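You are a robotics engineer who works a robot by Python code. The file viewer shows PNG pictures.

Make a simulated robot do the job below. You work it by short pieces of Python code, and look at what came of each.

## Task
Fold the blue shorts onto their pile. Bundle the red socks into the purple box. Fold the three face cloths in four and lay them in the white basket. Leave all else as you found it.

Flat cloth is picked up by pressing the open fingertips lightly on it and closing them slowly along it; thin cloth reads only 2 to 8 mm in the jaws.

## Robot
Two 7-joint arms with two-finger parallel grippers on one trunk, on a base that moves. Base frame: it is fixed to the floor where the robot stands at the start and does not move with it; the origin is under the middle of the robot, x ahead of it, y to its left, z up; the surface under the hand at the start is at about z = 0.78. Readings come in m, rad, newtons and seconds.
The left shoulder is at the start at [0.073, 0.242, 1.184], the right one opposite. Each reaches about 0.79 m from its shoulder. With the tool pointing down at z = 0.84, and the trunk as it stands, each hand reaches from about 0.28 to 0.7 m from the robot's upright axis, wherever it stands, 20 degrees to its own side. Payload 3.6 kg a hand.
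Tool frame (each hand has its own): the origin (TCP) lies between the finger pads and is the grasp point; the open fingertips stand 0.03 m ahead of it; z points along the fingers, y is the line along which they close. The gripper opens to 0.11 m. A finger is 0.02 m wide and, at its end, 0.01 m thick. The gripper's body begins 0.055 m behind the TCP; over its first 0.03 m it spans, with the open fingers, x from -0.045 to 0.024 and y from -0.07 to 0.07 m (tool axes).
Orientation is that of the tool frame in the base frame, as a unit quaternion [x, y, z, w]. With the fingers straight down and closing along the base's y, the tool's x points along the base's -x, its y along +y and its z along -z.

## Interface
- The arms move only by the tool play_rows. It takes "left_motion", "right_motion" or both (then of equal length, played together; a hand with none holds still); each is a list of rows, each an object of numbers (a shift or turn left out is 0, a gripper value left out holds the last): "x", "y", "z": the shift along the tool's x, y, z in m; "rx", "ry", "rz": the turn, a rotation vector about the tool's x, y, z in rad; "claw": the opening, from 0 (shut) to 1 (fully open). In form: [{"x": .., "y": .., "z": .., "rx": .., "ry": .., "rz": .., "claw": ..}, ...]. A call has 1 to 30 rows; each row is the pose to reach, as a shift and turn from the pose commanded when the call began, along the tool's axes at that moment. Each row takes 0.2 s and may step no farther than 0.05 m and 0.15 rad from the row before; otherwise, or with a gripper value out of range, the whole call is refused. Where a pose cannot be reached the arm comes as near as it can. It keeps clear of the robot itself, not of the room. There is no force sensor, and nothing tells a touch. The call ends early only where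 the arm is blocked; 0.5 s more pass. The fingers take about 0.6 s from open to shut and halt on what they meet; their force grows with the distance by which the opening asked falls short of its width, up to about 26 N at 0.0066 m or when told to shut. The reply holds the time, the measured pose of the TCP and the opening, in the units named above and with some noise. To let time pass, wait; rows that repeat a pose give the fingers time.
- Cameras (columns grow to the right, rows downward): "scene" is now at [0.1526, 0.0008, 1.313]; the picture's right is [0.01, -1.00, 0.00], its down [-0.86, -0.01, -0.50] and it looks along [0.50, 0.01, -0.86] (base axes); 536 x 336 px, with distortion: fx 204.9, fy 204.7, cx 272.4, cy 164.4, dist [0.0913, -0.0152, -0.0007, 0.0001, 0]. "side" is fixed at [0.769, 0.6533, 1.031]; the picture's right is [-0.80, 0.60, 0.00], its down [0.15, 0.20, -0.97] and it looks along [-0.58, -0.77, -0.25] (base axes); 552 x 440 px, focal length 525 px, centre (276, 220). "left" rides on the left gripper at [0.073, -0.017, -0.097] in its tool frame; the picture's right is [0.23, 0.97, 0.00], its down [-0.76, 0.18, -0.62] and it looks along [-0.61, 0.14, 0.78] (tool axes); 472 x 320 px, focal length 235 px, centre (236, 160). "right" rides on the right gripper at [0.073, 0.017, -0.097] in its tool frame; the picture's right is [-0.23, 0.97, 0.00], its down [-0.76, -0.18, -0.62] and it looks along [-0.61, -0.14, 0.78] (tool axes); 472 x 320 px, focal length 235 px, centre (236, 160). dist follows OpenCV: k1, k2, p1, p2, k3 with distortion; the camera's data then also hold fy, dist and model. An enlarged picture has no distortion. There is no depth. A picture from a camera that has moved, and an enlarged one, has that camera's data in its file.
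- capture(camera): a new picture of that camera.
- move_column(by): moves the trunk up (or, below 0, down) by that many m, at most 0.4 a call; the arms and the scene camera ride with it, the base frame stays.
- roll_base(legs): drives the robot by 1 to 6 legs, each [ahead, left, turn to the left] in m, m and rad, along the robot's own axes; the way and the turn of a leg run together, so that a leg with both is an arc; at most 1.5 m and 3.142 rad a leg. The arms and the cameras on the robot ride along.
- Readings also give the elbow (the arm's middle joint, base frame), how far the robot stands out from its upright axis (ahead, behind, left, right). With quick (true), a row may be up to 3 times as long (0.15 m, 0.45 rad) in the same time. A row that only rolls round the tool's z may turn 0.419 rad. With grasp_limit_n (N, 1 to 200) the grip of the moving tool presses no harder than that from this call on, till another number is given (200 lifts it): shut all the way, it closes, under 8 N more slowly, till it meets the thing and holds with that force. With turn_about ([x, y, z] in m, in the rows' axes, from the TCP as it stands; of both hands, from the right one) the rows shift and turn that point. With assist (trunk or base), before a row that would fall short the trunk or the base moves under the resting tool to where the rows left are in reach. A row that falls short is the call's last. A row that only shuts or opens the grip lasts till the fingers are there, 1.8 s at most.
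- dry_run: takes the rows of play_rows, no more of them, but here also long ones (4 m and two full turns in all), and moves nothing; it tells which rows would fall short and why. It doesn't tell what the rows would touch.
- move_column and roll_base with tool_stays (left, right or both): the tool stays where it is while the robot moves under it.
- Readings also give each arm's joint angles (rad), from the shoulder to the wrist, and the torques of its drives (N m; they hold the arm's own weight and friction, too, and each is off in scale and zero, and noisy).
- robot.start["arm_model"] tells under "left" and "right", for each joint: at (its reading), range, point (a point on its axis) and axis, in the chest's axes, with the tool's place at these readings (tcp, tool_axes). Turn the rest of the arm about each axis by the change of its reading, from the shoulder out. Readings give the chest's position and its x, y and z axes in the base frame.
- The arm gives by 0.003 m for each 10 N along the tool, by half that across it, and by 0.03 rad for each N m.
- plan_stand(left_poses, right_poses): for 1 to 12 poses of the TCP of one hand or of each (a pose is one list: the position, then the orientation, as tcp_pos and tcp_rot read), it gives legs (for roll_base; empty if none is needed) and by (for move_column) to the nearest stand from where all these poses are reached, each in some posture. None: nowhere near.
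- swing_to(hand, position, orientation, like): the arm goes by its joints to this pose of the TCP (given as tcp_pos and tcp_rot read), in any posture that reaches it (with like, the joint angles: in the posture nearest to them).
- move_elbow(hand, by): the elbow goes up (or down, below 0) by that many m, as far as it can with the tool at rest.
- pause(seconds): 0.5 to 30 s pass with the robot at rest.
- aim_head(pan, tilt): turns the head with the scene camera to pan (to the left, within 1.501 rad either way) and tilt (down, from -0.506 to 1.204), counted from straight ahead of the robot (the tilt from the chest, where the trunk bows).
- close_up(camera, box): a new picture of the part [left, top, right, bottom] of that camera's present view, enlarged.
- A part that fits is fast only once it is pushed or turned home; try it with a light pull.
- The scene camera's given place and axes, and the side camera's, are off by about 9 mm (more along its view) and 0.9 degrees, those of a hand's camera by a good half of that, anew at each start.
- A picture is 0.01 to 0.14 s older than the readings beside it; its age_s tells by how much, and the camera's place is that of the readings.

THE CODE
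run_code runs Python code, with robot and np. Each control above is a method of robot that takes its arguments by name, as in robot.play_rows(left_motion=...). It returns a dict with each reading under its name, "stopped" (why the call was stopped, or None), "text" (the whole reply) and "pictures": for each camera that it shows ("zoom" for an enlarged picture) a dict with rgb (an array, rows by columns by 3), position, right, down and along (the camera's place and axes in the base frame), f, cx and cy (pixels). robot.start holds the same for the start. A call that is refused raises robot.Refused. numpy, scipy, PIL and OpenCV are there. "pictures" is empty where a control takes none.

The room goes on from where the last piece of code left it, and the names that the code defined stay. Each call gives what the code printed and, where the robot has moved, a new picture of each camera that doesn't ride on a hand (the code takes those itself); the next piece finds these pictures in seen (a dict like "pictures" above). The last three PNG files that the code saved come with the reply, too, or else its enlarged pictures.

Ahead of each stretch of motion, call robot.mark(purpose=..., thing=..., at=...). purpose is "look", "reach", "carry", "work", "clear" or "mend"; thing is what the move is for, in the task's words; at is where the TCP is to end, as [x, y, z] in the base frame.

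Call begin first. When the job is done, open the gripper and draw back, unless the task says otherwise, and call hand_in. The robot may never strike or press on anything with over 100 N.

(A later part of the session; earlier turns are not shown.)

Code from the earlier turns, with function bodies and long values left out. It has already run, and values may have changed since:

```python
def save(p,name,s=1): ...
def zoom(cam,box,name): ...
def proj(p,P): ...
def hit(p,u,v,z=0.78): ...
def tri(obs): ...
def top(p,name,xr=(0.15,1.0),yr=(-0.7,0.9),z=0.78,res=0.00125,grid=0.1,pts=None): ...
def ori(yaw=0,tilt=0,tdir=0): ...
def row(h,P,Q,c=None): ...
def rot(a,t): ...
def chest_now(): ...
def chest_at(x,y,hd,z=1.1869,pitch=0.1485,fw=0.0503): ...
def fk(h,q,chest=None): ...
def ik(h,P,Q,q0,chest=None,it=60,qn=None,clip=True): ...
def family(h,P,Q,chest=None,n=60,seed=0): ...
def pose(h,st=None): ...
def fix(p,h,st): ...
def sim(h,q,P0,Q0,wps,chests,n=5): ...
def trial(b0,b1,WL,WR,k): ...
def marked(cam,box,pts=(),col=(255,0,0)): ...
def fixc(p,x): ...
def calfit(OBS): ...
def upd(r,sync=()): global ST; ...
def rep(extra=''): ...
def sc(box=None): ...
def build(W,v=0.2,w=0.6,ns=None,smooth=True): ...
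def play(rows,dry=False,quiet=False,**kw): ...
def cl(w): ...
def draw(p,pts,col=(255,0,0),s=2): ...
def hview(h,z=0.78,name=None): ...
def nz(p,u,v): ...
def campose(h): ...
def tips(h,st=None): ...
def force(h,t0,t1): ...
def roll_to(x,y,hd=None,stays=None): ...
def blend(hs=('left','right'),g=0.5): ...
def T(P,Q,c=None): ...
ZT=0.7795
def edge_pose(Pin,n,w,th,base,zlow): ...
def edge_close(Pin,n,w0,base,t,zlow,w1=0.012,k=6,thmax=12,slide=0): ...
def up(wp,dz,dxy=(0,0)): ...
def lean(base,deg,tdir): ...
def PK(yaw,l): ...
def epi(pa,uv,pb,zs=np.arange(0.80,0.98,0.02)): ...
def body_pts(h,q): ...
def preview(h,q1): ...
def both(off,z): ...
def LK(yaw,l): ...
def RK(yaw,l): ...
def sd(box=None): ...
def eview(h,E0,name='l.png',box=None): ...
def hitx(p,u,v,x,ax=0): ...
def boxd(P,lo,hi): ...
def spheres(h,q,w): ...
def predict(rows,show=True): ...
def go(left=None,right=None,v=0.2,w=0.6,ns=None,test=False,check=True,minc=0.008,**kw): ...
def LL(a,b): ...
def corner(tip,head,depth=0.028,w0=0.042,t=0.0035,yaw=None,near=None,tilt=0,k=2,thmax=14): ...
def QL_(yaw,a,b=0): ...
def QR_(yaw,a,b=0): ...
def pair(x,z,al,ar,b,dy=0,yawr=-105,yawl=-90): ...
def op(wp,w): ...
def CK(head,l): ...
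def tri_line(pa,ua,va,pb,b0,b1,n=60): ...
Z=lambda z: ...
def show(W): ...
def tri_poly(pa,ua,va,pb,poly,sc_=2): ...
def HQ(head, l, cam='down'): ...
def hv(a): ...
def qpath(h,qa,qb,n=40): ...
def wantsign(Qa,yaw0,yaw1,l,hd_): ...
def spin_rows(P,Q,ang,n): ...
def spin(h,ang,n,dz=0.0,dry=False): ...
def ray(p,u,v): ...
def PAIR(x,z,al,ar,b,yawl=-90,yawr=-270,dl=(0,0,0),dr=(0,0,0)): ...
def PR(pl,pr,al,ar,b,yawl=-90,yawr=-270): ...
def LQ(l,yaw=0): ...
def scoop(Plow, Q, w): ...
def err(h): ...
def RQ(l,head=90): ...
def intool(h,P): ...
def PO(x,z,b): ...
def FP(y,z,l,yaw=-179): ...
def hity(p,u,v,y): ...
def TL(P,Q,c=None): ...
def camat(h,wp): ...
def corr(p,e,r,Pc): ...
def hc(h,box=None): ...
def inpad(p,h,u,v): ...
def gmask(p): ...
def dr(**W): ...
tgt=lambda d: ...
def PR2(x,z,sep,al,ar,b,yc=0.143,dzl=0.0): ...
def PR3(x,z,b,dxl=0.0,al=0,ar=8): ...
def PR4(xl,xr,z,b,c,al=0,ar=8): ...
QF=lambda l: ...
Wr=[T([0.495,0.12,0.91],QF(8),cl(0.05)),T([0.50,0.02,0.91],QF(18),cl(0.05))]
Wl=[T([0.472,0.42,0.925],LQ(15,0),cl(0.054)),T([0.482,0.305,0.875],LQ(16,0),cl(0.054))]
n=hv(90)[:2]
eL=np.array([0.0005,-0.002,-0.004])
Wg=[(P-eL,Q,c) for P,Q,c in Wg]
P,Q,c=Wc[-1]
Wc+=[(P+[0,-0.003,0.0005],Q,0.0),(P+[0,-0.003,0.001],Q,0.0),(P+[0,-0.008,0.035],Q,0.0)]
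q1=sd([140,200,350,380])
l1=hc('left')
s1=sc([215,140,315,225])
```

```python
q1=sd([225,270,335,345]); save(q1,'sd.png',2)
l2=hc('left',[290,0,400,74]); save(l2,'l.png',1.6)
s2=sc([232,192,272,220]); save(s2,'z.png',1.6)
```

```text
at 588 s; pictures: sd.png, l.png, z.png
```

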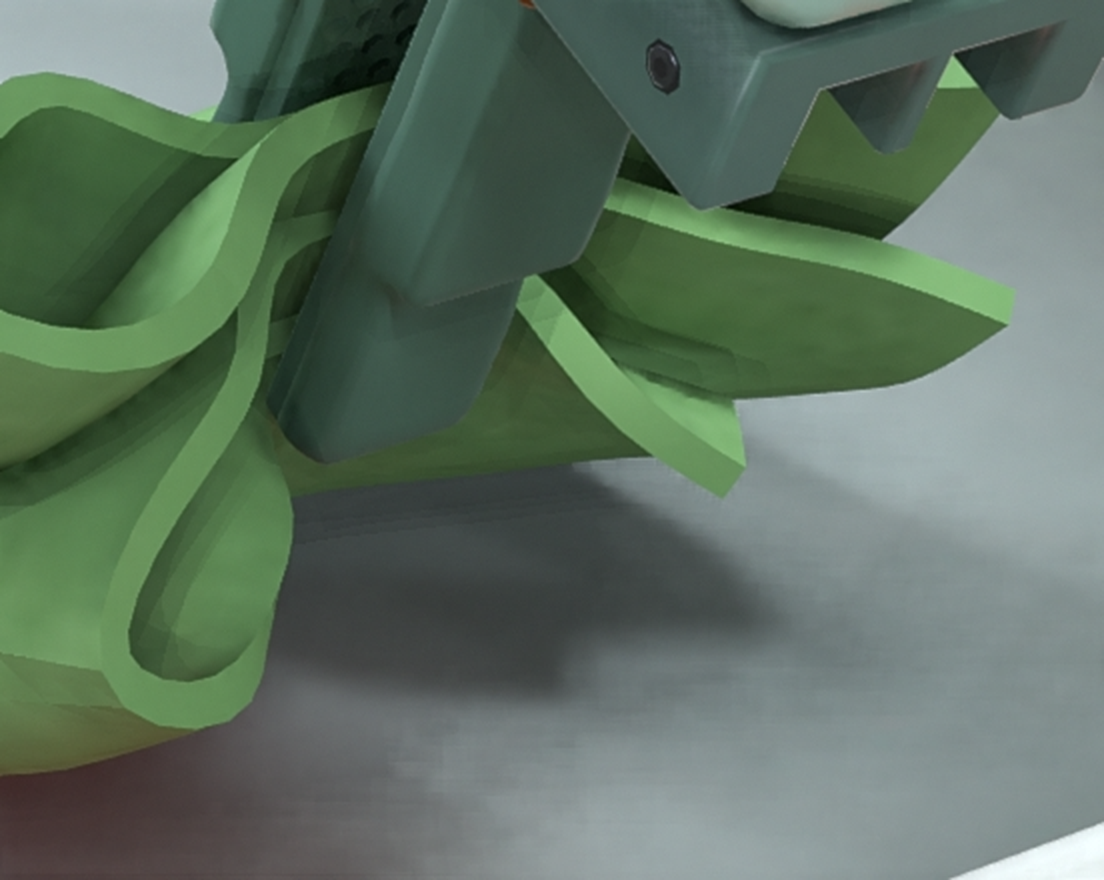

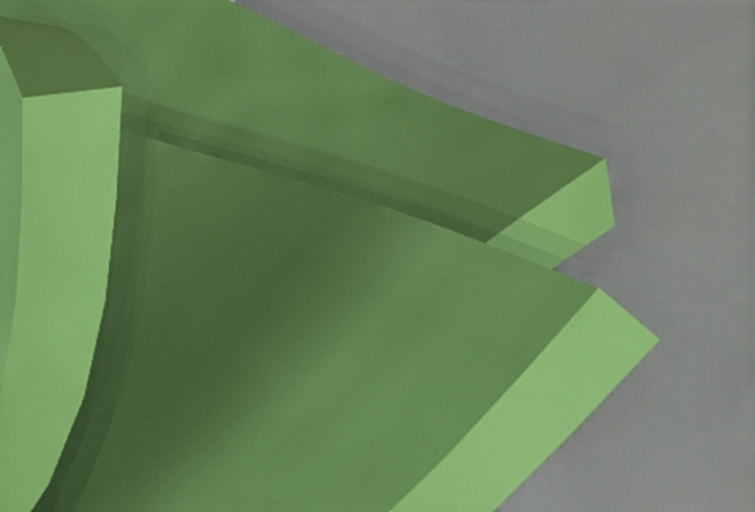

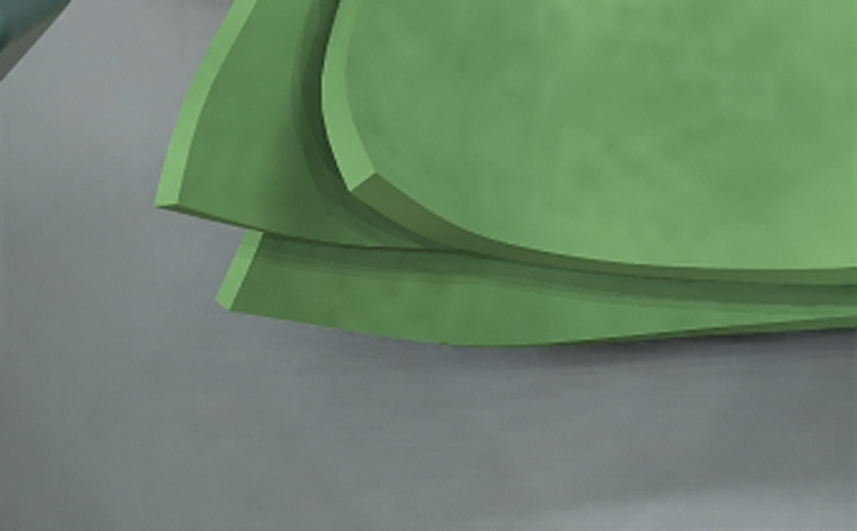

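```python
robot.mark(purpose='carry',thing='green face cloth',at=[0.484,0.22,0.89])
go(left=[TL([0.484,0.213,0.858],LQ(22))],v=0.1,w=0.4)
q1=sd([150,200,350,370]); save(q1,'sd.png',2)
s2=sc([215,150,305,225]); save(s2,'z.png',1.6)
```

```text
clear {}
dry 3 rows: every row is in reach
l tcp [0.4839, 0.2243, 0.8857] err mm [ 0.4 -1.9 -4.1] rot [ 0.004 -0.003  0.005] w 0.0101 elb [0.475 0.559 1.173]
   q [ 1.74  0.51 -2.    2.    1.6  -0.94  1.94] tq [15.94, 0.78, 7.91, 1.08, -0.06, 0.25, -0.1]
r tcp [0.5001, 0.011, 0.9337] err mm [ 0.1  0.3 -4.8] rot [ 0.003 -0.004 -0.001] w 0.0503 elb [ 0.282 -0.225  1.039]
   q [ 1.02  0.74 -0.87  1.9   2.04 -2.03 -1.64] tq [14.01, 3.53, 6.08, 3.07, 0.21, 0.17, -0.14]
t 588.7 base [0.0693, 0.2426, -0.136] chest [0.1246, 0.2353, 1.1839] stopped None
at 589 s; pictures: scene, side, sd.png, z.png
```

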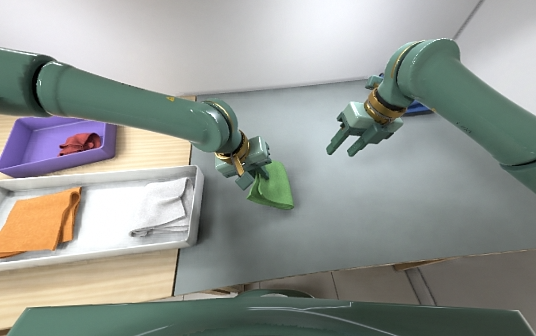

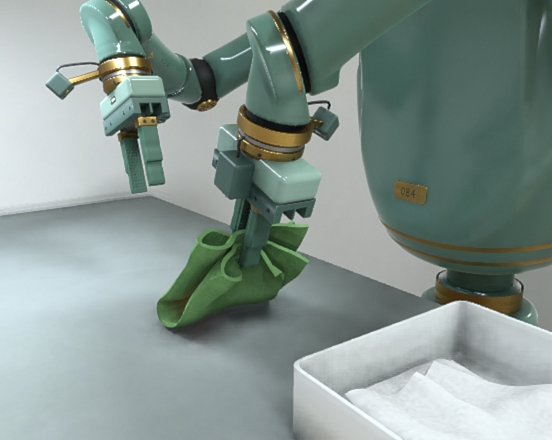

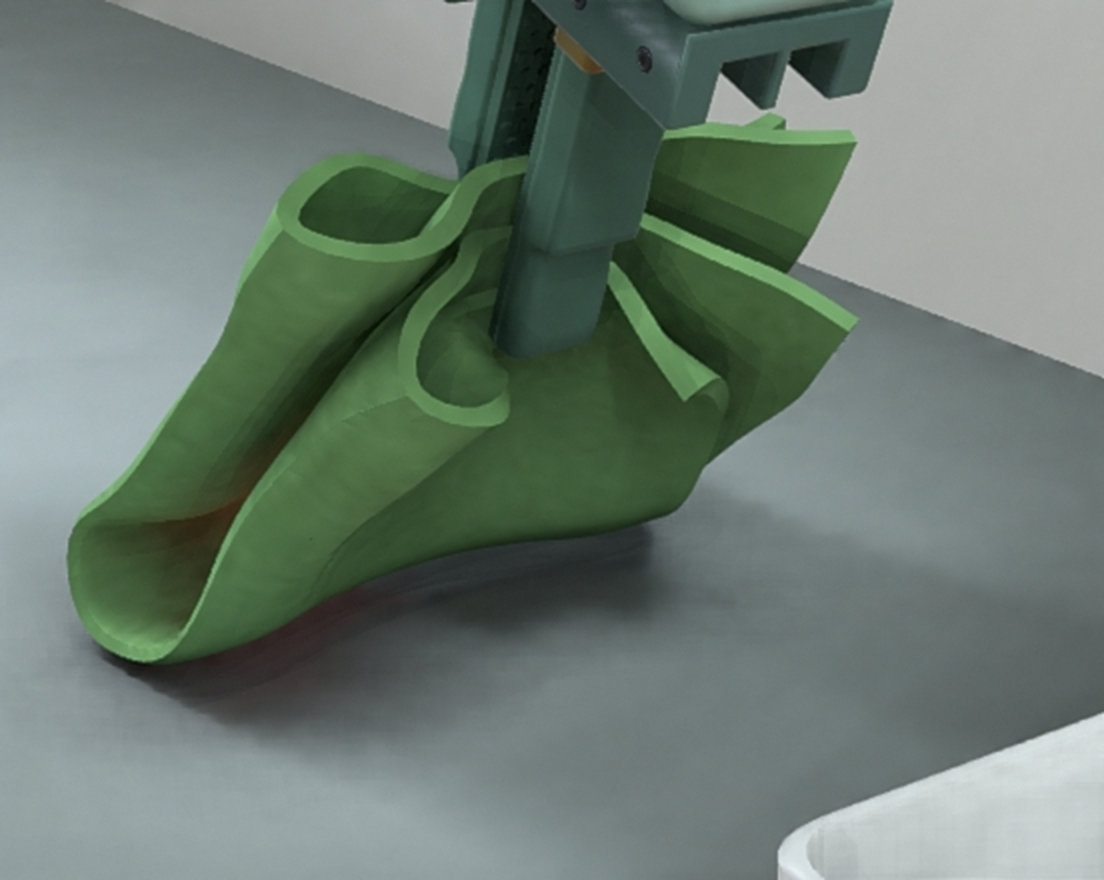

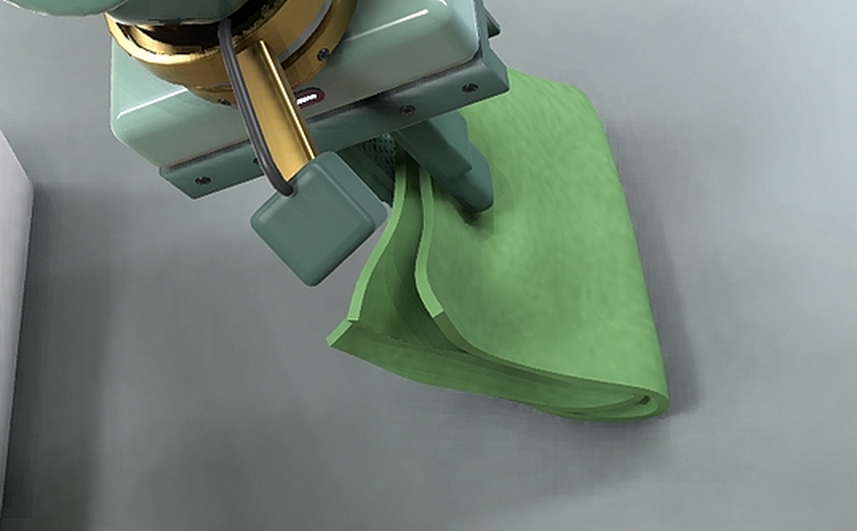

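```python
eL=np.array([0.0005,-0.002,-0.004])
robot.mark(purpose='carry',thing='green face cloth',at=[0.468,0.67,0.83])
W=[TL([0.483,0.21,0.905],LQ(14)),TL([0.478,0.29,0.962],LQ(10)),TL([0.472,0.43,0.975],LQ(10,-1)),TL([0.468,0.545,0.95],LQ(12,-2)),TL([0.467,0.578,0.918],LQ(13,-2.5)),TL([0.467,0.582,0.897],LQ(14,-2.5))]
go(left=W,v=[0.13,0.17,0.2,0.17,0.1,0.06])
pb=sc([20,140,200,270]); save(pb,'z.png',2)
pl=hc('left'); save(pl,'l.png',2)
top(pl,'t.png',xr=(0.36,0.62),yr=(0.45,0.75),z=0.797,res=0.0004,grid=0.02)
```

```text
clear {}
dry 18 rows: every row is in reach
l tcp [0.4675, 0.5894, 0.9255] err mm [ 0.7 -1.9 -4.6] rot [ 0.006 -0.003  0.006] w 0.0101 elb [0.226 0.782 1.169]
   q [ 2.06  1.64 -2.14  2.13  2.06 -1.48  0.99] tq [8.03, -3.76, 7.89, 0.78, -0.01, -0.08, -0.15]
r tcp [0.4999, 0.0108, 0.9337] err mm [-0.1  0.1 -4.8] rot [ 0.003 -0.004 -0.001] w 0.0503 elb [ 0.282 -0.225  1.039]
   q [ 1.02  0.74 -0.87  1.9   2.04 -2.03 -1.64] tq [13.76, 2.41, 6.06, 2.56, 0.2, 0.22, -0.18]
t 593.6 base [0.0693, 0.2426, -0.136] chest [0.1243, 0.2352, 1.1839] stopped None
at 594 s; pictures: scene, side, z.png, l.png, t.png
```

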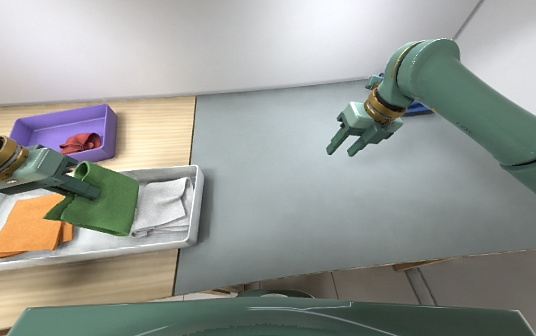

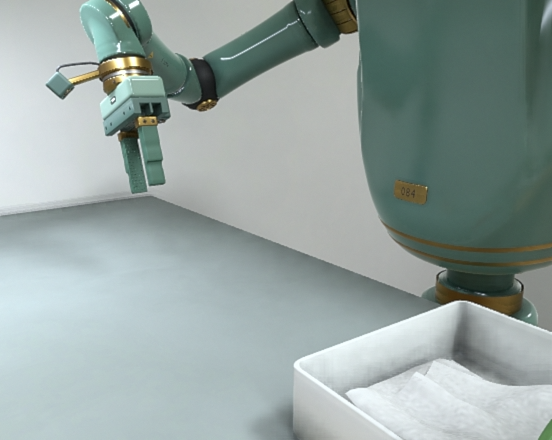

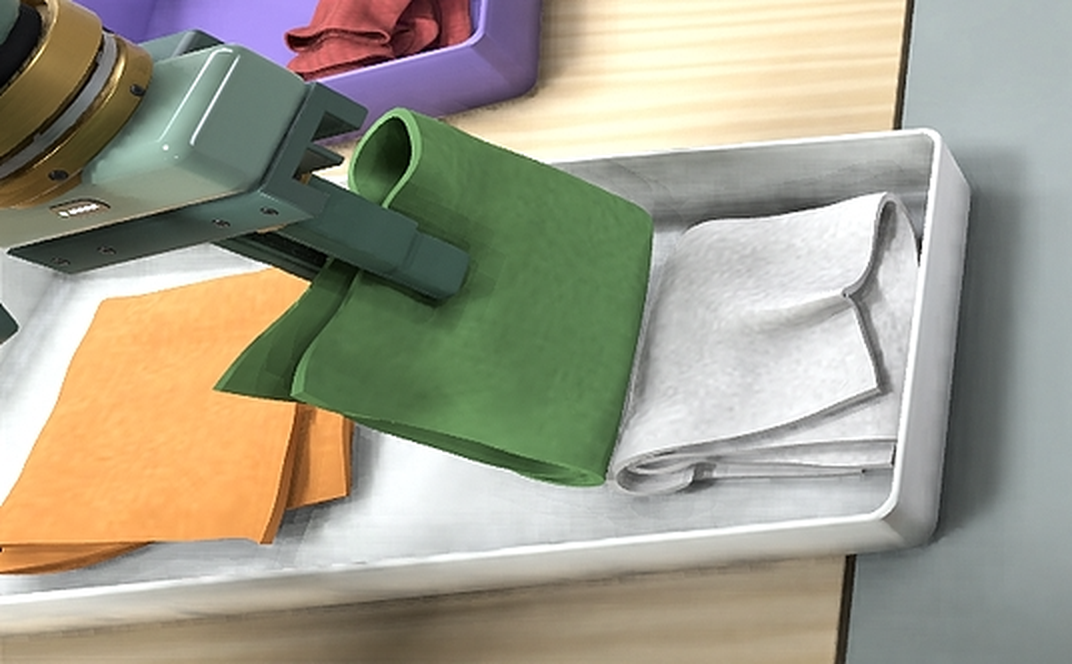

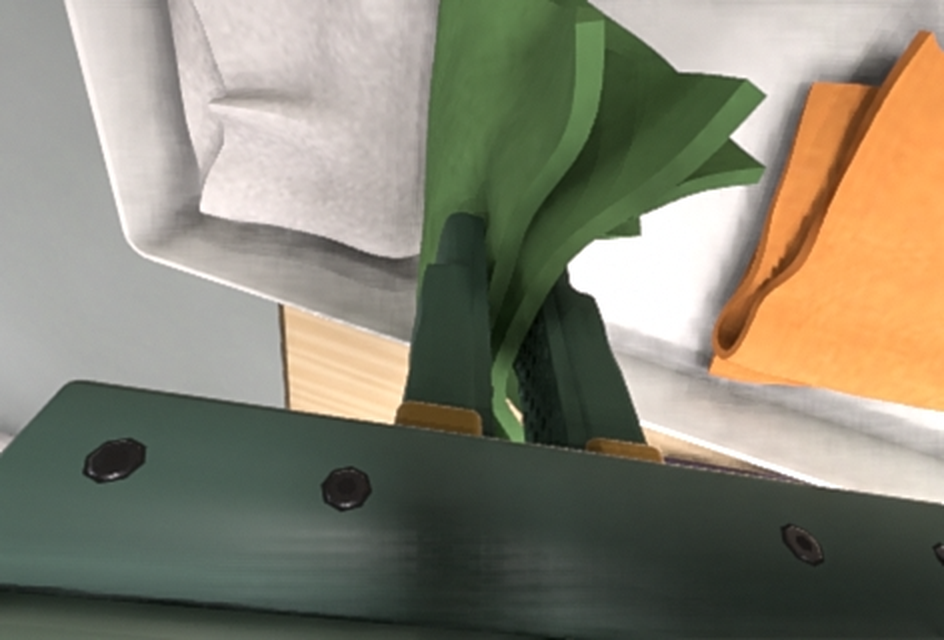

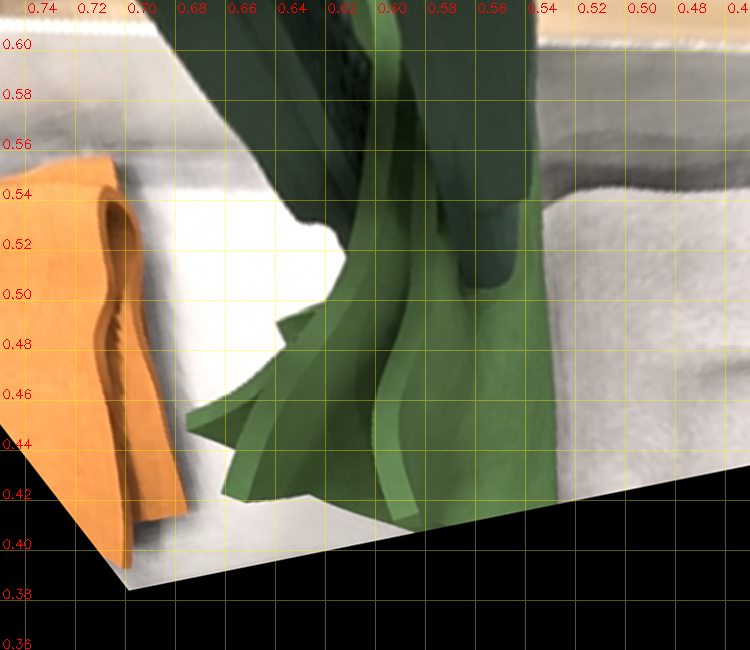

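```python
W=[TL([0.467,0.604,0.882],LQ(14,-2.5)),TL([0.467,0.632,0.861],LQ(14,-2.5)),TL([0.467,0.651,0.835],LQ(14,-2.5))]
go(left=W,v=0.08)
pb=sc([20,150,200,270]); save(pb,'z.png',2)
pl=hc('left'); save(pl,'l.png',2)
pr=hc('right'); u,v=proj(pr,[0.44,0.66,0.81]); print(u,v)
```

```text
clear {}
dry 8 rows: every row is in reach
l tcp [0.4667, 0.6583, 0.8644] err mm [-0.1 -2.  -3.7] rot [ 0.006 -0.003  0.006] w 0.0100 elb [0.214 0.783 1.161]
   q [ 1.95  1.67 -2.22  1.91  2.01 -1.3   0.64] tq [7.66, -2.07, 7.56, 1.16, -0.08, -0.13, -0.18]
r tcp [0.4999, 0.0108, 0.9337] err mm [-0.1  0.1 -4.8] rot [ 0.003 -0.004 -0.001] w 0.0503 elb [ 0.282 -0.225  1.039]
   q [ 1.02  0.74 -0.87  1.9   2.04 -2.03 -1.64] tq [14.23, 2.67, 5.92, 2.73, 0.28, 0.12, -0.17]
t 595.9 base [0.0693, 0.2426, -0.136] chest [0.1244, 0.2353, 1.1839] stopped None 
-20.436035135294162 134.1084190194708
at 596 s; pictures: scene, side, z.png, l.png
```

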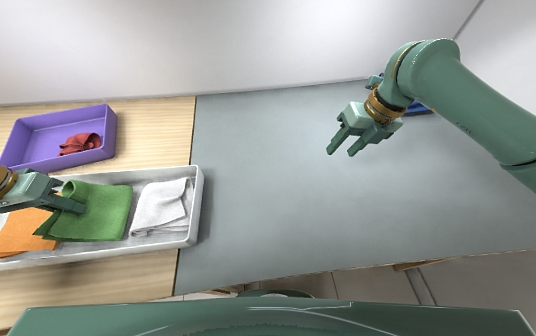

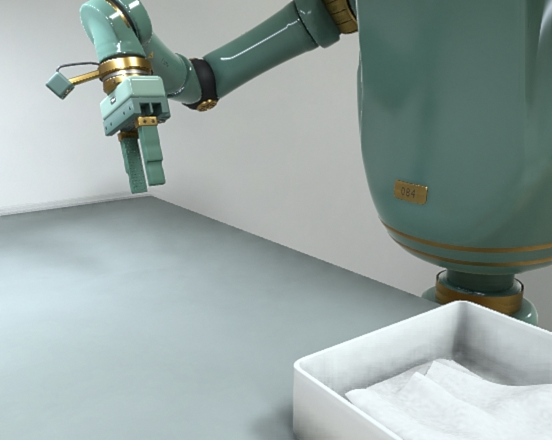

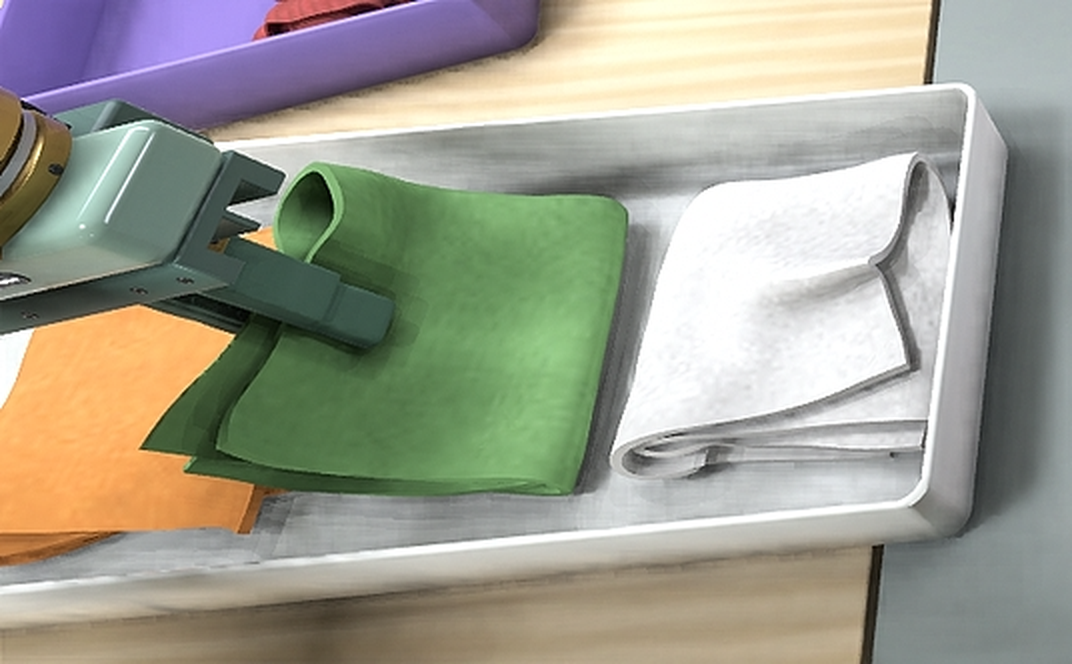

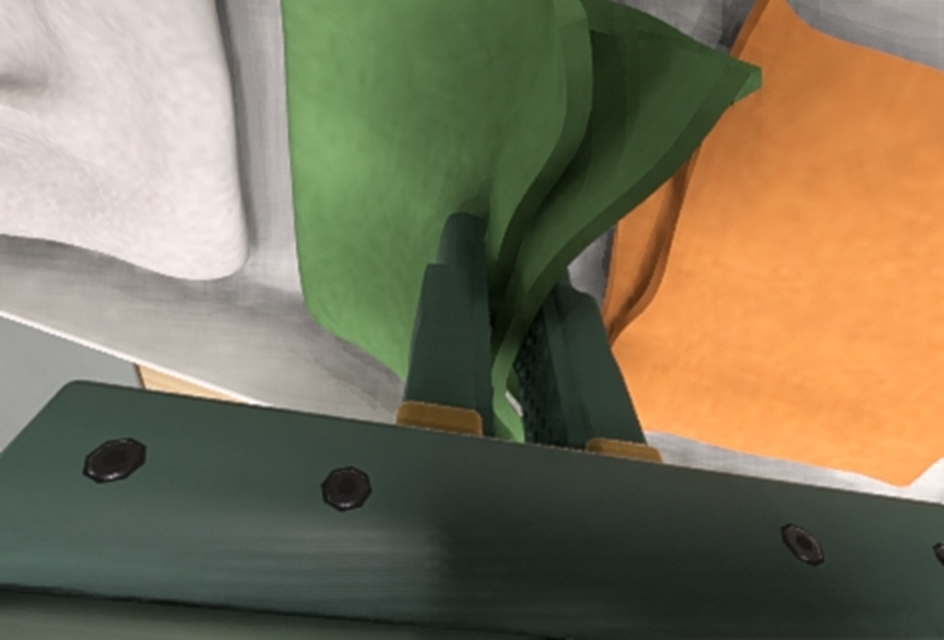

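```python
Q=LQ(14,-2.5)
W=[TL([0.467,0.658,0.816],Q,0.0),TL([0.467,0.660,0.805],Q,0.0),TL([0.467,0.672,0.811],Q,cl(0.04)),TL([0.468,0.70,0.818],Q,cl(0.044)),TL([0.468,0.708,0.85],LQ(12,-2.5),cl(0.044)),TL([0.465,0.67,0.91],LQ(8,-2.5),cl(0.044))]
robot.mark(purpose='clear',thing='green face cloth',at=[0.465,0.675,0.94])
go(left=W,v=[0.06,0.05,0.05,0.08,0.12,0.16],ns=[2,1,3,2,2,2],minc=0.005)
pb=sc([0,150,220,290]); save(pb,'z.png',2)
pl=hc('left'); save(pl,'l.png',2)
top(pb,'t.png',xr=(0.34,0.62),yr=(0.38,0.90),z=0.795,res=0.0005,grid=0.02)
```

```text
clear {}
dry 14 rows: every row is in reach
l tcp [0.4634, 0.6737, 0.9406] err mm [-1.3 -2.5 -3.1] rot [ 0.004 -0.001  0.008] w 0.0445 elb [0.19  0.786 1.17 ]
   q [ 1.82  1.75 -1.83  2.02  2.11 -1.66  0.85] tq [6.18, -1.32, 7.95, 0.15, 0.03, -0.07, -0.18]
r tcp [0.5, 0.0108, 0.9336] err mm [ 0.   0.1 -4.9] rot [ 0.003 -0.004 -0.001] w 0.0503 elb [ 0.282 -0.225  1.039]
   q [ 1.02  0.74 -0.87  1.9   2.04 -2.03 -1.64] tq [13.64, 2.9, 6.17, 2.59, 0.3, 0.12, -0.18]
t 599.3 base [0.0693, 0.2426, -0.136] chest [0.1244, 0.2352, 1.184] stopped None
at 599 s; pictures: scene, side, z.png, l.png, t.png
```

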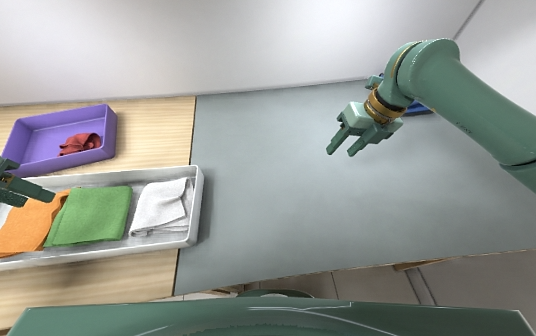

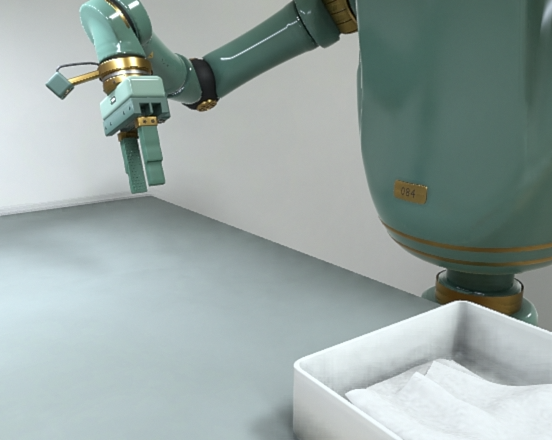

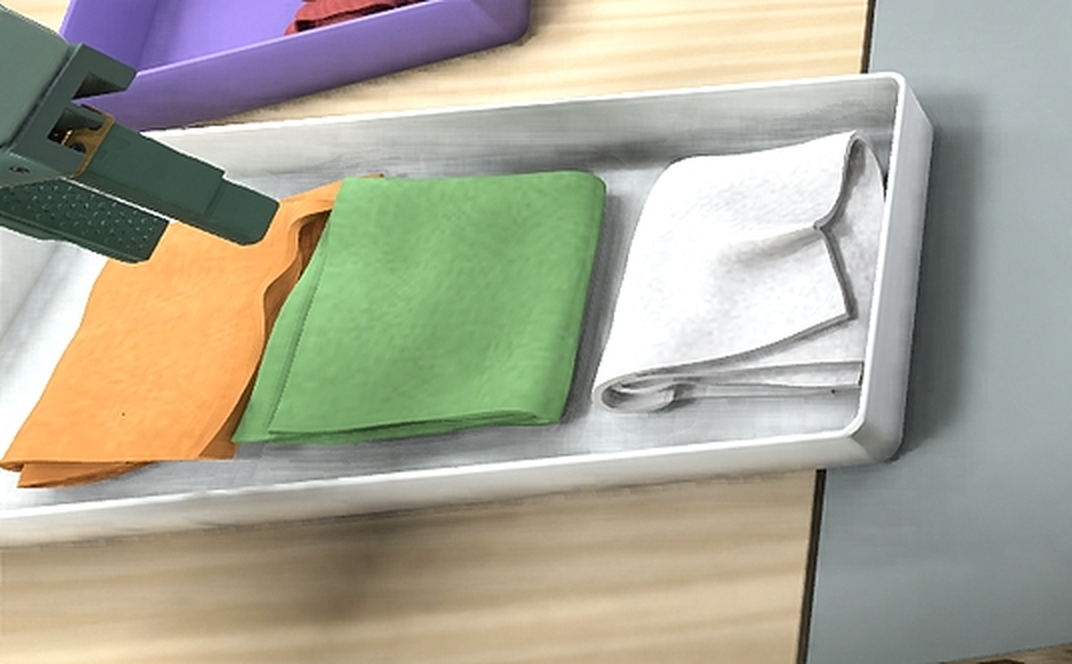

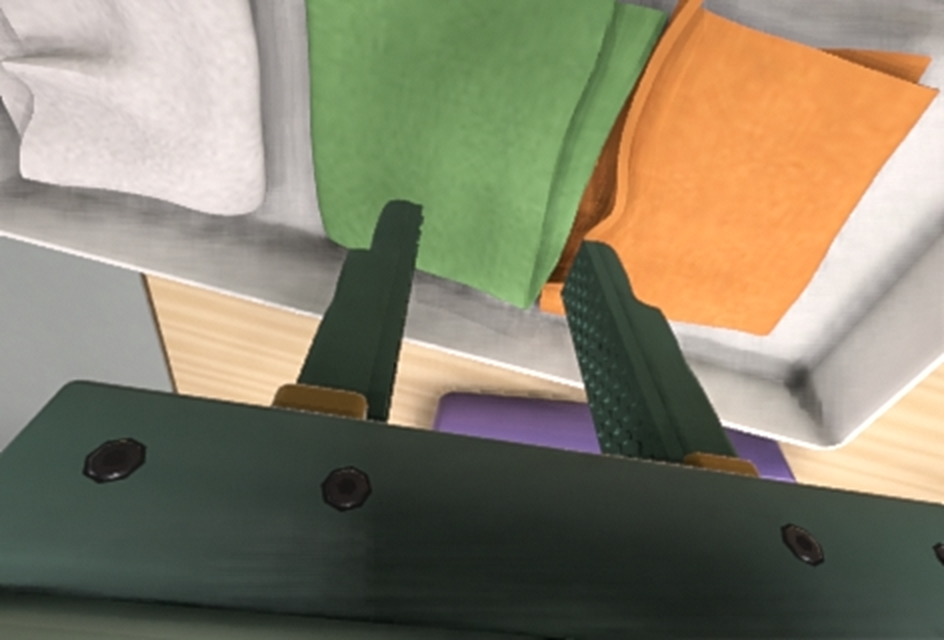

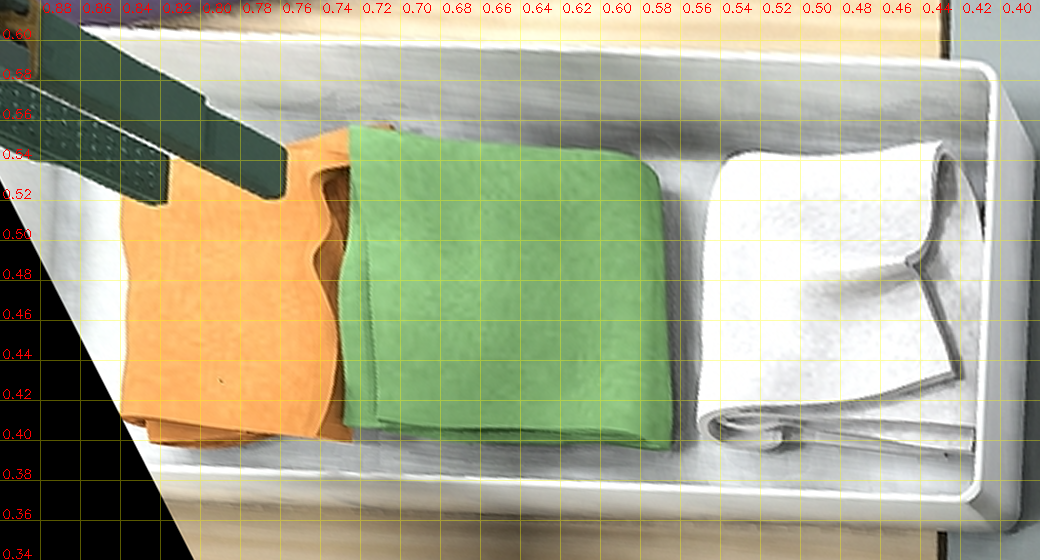

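```python
pl2=hc('left',[250,0,400,170]); save(pl2,'l.png',2)
pb2=sc([25,178,105,262]); save(pb2,'z.png',2)
top(pl,'t.png',xr=(0.38,0.60),yr=(0.62,0.88),z=0.80,res=0.0003,grid=0.02)
```

```text
at 599 s; pictures: l.png, z.png, t.png
```

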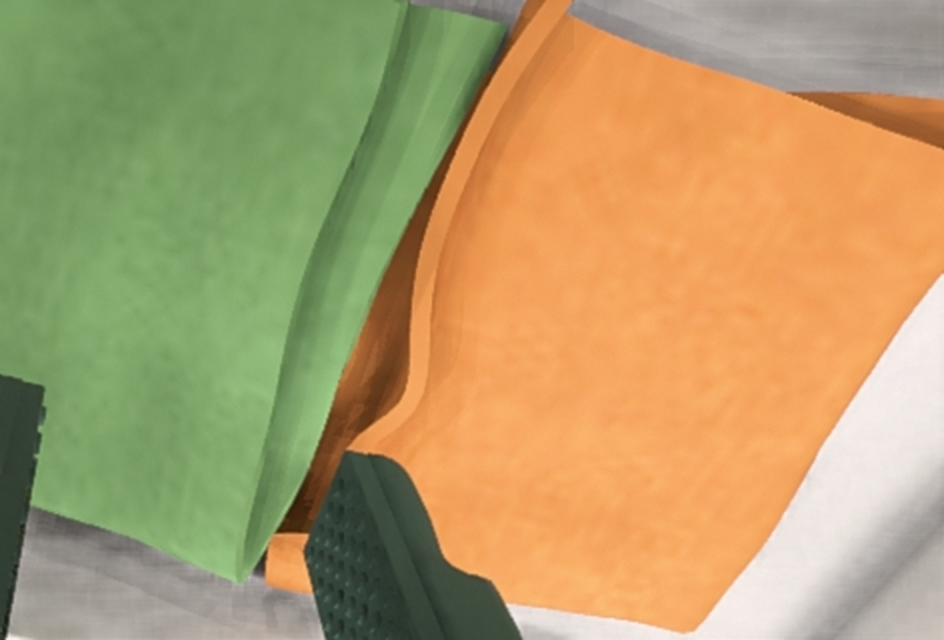

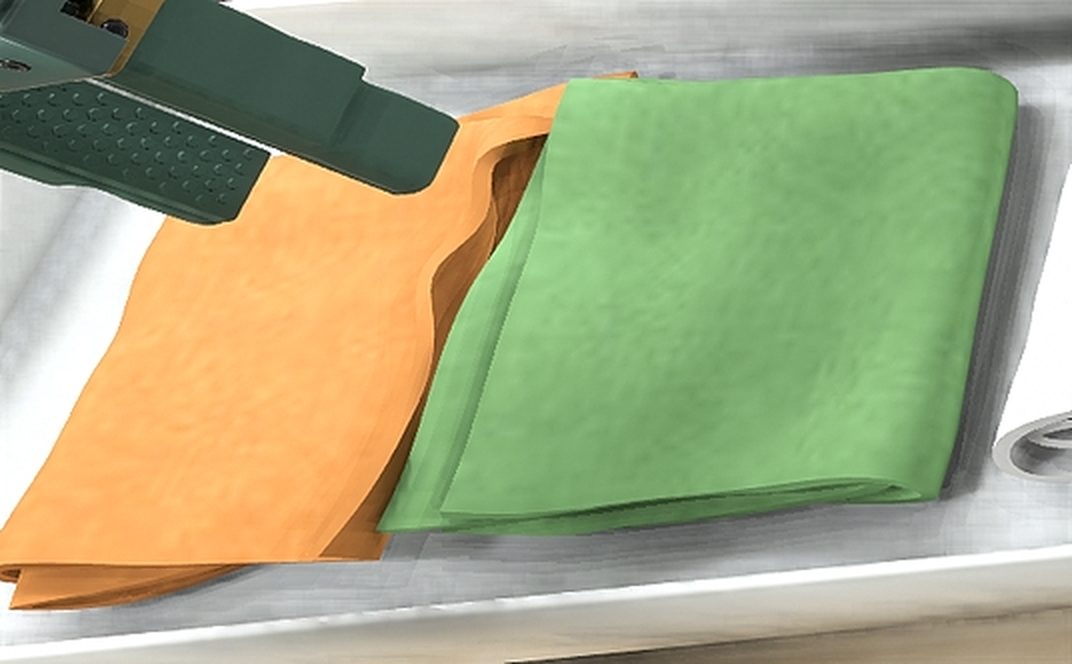

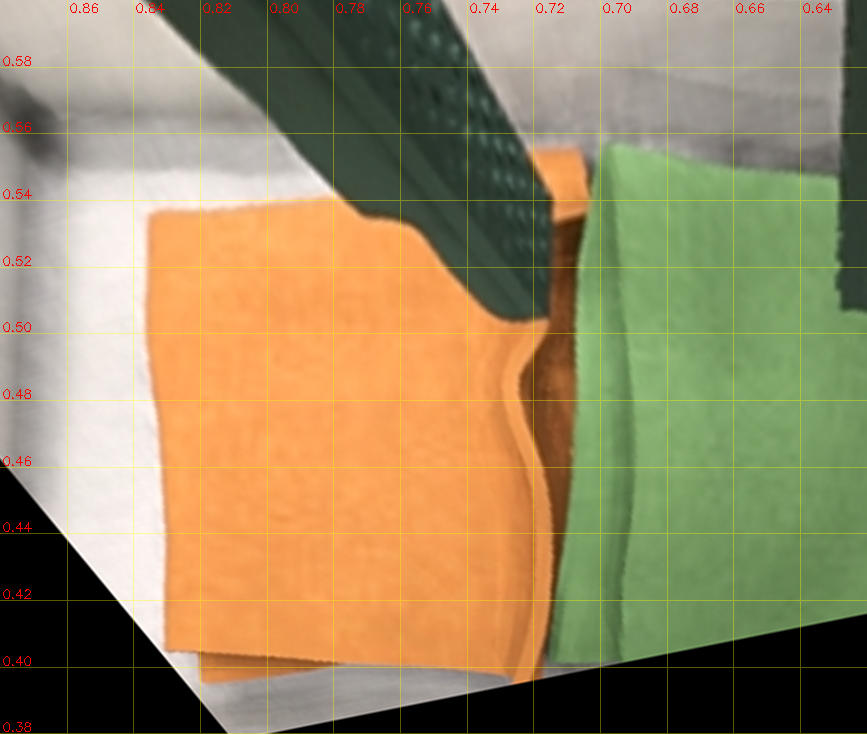

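```python
print('green L3 corner',tri([(pb2,378/2,530/2),(pl2,508/2,22/2)]))
print('green L4 corner',tri([(pb2,441/2,513/2),(pl2,403/2,0)]))
print('green far',tri([(pb2,568/2,79/2),(pl2,240/2,582/2)]))
print('orange fold near (ref)',tri([(pb,3/2,465/2),(pl,938/2,92/2)]),'white fold far (ref)',np.round(hit(pl,255/2,205/2,0.795),3),np.round(hit(pb,675/2,162/2,0.795),3))
poly=[(318,556),(360,500),(400,425),(428,360),(432,290),(445,258),(485,220)]
for u,v in [(550,0),(490,90),(445,190),(424,290),(415,385)]: print('or hem',tri_poly(pl2,u,v,pb2,poly))
print([np.round(hit(pb2,318/2,556/2,z),3) for z in (0.80,0.81,0.82,0.83)],np.round(hit(pb2,384/2,558/2,0.795),3))
```

```text
green L3 corner (array([0.402, 0.713, 0.81 ]), [0.0008023429037064889, 0.0008023429037065985])
green L4 corner (array([0.402, 0.691, 0.817]), [0.0006870861510201028, 0.0006870861510198075])
green far (array([0.538, 0.695, 0.827]), [0.0006791635007072082, 0.0006791635007070988])
orange fold near (ref) (array([0.406, 0.826, 0.805]), [0.0011051924123067713, 0.0011051924123067194]) white fold far (ref) [0.534 0.532 0.795] [0.542 0.533 0.795]
or hem (array([0.396, 0.718, 0.819]), 2.876009922710568e-05, (np.float64(323.25), np.float64(549.0)))
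or hem (array([0.412, 0.713, 0.818]), 8.934705829035666e-05, (np.float64(366.6666666666667), np.float64(487.5)))
or hem (array([0.432, 0.712, 0.817]), 4.790031123929406e-05, (np.float64(402.3333333333333), np.float64(419.5833333333333)))
or hem (array([0.454, 0.717, 0.813]), 0.00014694443997170884, (np.float64(428.5), np.float64(351.25)))
or hem (array([0.477, 0.724, 0.813]), 1.443619587540169e-05, (np.float64(434.7083333333333), np.float64(283.3333333333333)))
[array([0.4  , 0.737, 0.8  ]), array([0.397, 0.727, 0.81 ]), array([0.394, 0.717, 0.82 ]), array([0.39 , 0.707, 0.83 ])] [0.399 0.722 0.795]
at 599 s; pictures: none, as the robot has not moved
```

```python
eL=np.array([-0.0005,-0.002,-0.0035])
Q=LQ(15,-2.5)
robot.mark(purpose='mend',thing='orange face cloth',at=[0.415,0.715,0.842])
W=[TL([0.43,0.73,0.865],LQ(12,-2.5),cl(0.012)),TL([0.415,0.748,0.825],Q,cl(0.004)),TL([0.414,0.742,0.812],Q,cl(0.004)),TL([0.414,0.722,0.812],Q,cl(0.004)),TL([0.414,0.705,0.813],Q,cl(0.004))]
go(left=W,v=[0.17,0.12,0.06,0.05,0.05],minc=0.005)
pl=hc('left'); save(pl,'l.png',2)
pb2=sc([15,178,105,268]); save(pb2,'z.png',2)
```

```text
clear {'basketN': (0.029, 'l', 'finger', 6)}
dry 11 rows: every row is in reach
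l tcp [0.4147, 0.7126, 0.8421] err mm [-0.1 -2.2 -3.4] rot [0.003 0.003 0.003] w 0.0040 elb [0.16  0.786 1.16 ]
   q [ 1.78  1.84 -2.12  1.87  2.04 -1.27  0.39] tq [4.18, 0.11, 7.7, 0.58, 0.18, -0.08, -0.13]
r tcp [0.5, 0.0108, 0.9337] err mm [ 0.   0.1 -4.8] rot [ 0.003 -0.004 -0.001] w 0.0503 elb [ 0.284 -0.224  1.038]
   q [ 1.03  0.74 -0.87  1.91  2.05 -2.03 -1.63] tq [13.68, 3.0, 6.07, 2.91, 0.26, 0.16, -0.2]
t 601.8 base [0.0693, 0.2426, -0.136] chest [0.1253, 0.2354, 1.1806] stopped None
at 602 s; pictures: scene, side, l.png, z.png
```

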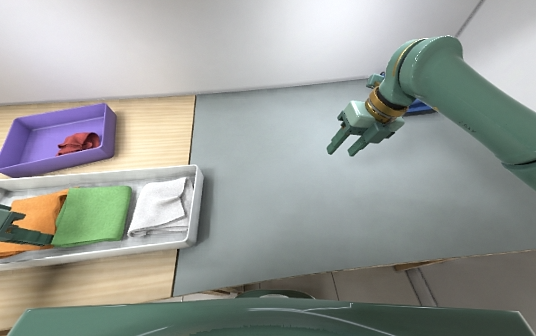

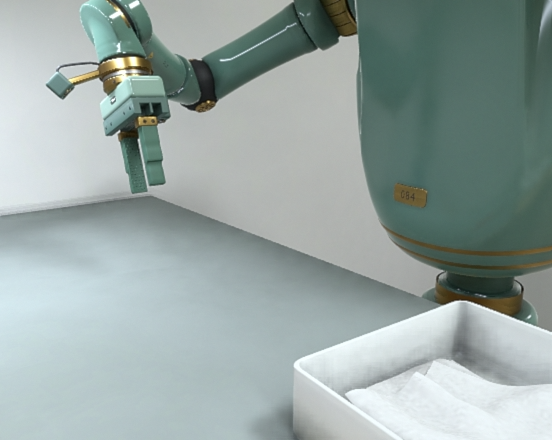

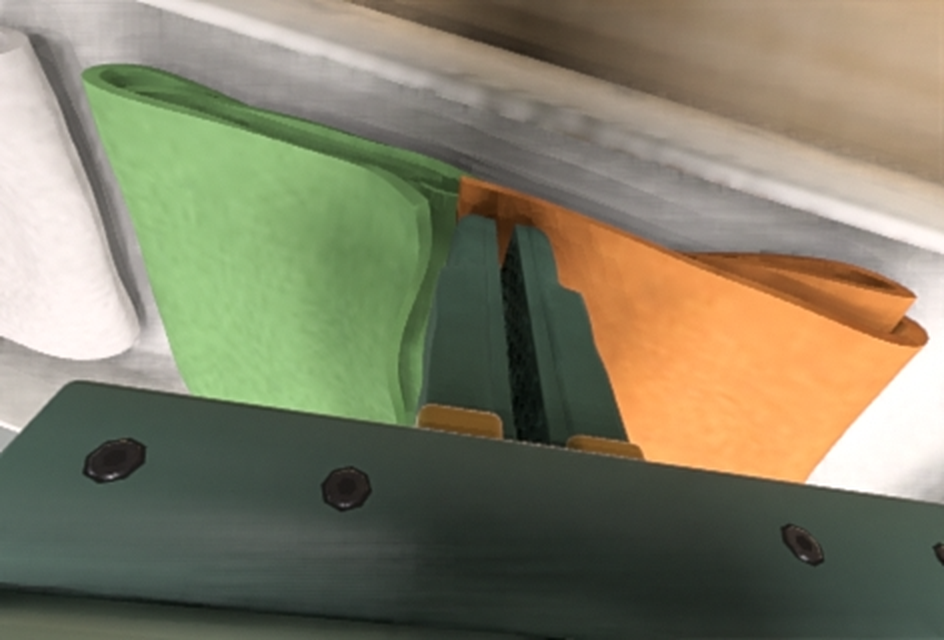

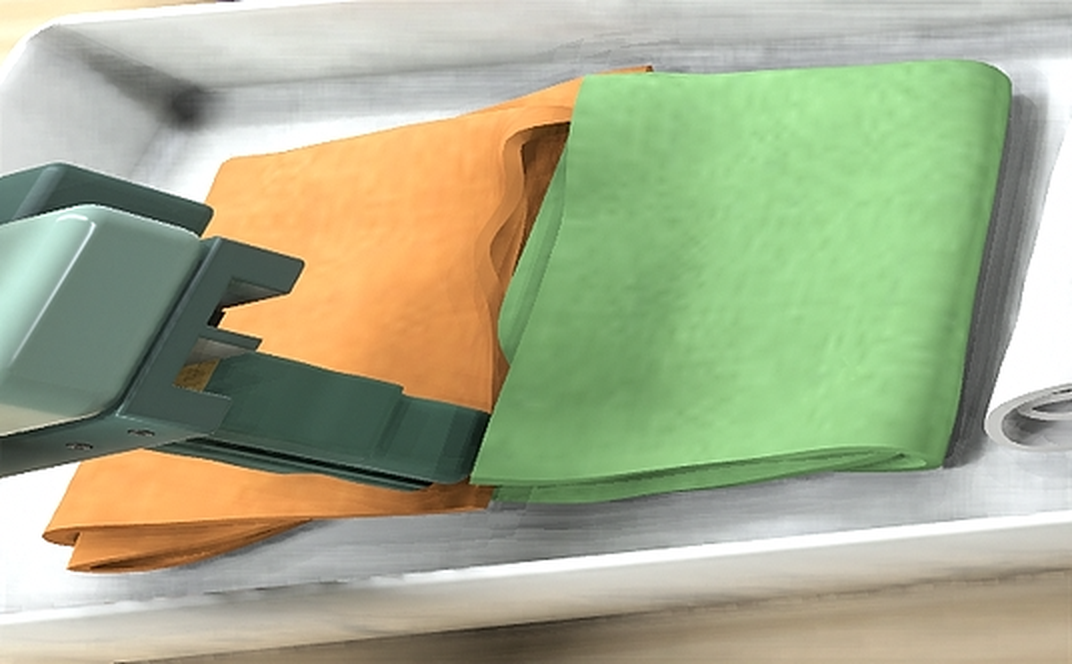

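```python
plz=hc('left',[170,60,290,150]); save(plz,'lz.png',1.6)
robot.mark(purpose='clear',thing='orange face cloth',at=[0.43,0.70,0.93])
go(left=[TL([0.414,0.708,0.835],Q,cl(0.004)),TL([0.425,0.70,0.895],LQ(10,-2.5),cl(0.05))],v=[0.07,0.15],minc=0.005)
pl=hc('left'); save(pl,'l.png',2)
pb2=sc([15,178,135,268]); save(pb2,'z.png',2)
```

```text
clear {'basketN': (0.031, 'l', 'finger', 0)}
dry 5 rows: every row is in reach
l tcp [0.4266, 0.7047, 0.9257] err mm [ 0.9 -2.5 -2.3] rot [ 0.006 -0.005  0.006] w 0.0499 elb [0.148 0.786 1.167]
   q [ 1.78  1.9  -1.83  2.02  2.11 -1.61  0.68] tq [4.18, -0.9, 7.56, 0.81, -0.01, -0.05, -0.1]
r tcp [0.4998, 0.0109, 0.9337] err mm [-0.2  0.2 -4.8] rot [ 0.003 -0.004 -0.001] w 0.0503 elb [ 0.285 -0.227  1.036]
   q [ 1.03  0.74 -0.87  1.91  2.05 -2.03 -1.63] tq [14.19, 3.47, 5.75, 2.93, 0.3, 0.16, -0.18]
t 603.4 base [0.0693, 0.2426, -0.136] chest [0.1246, 0.2358, 1.1813] stopped None
at 603 s; pictures: scene, side, lz.png, l.png, z.png
```

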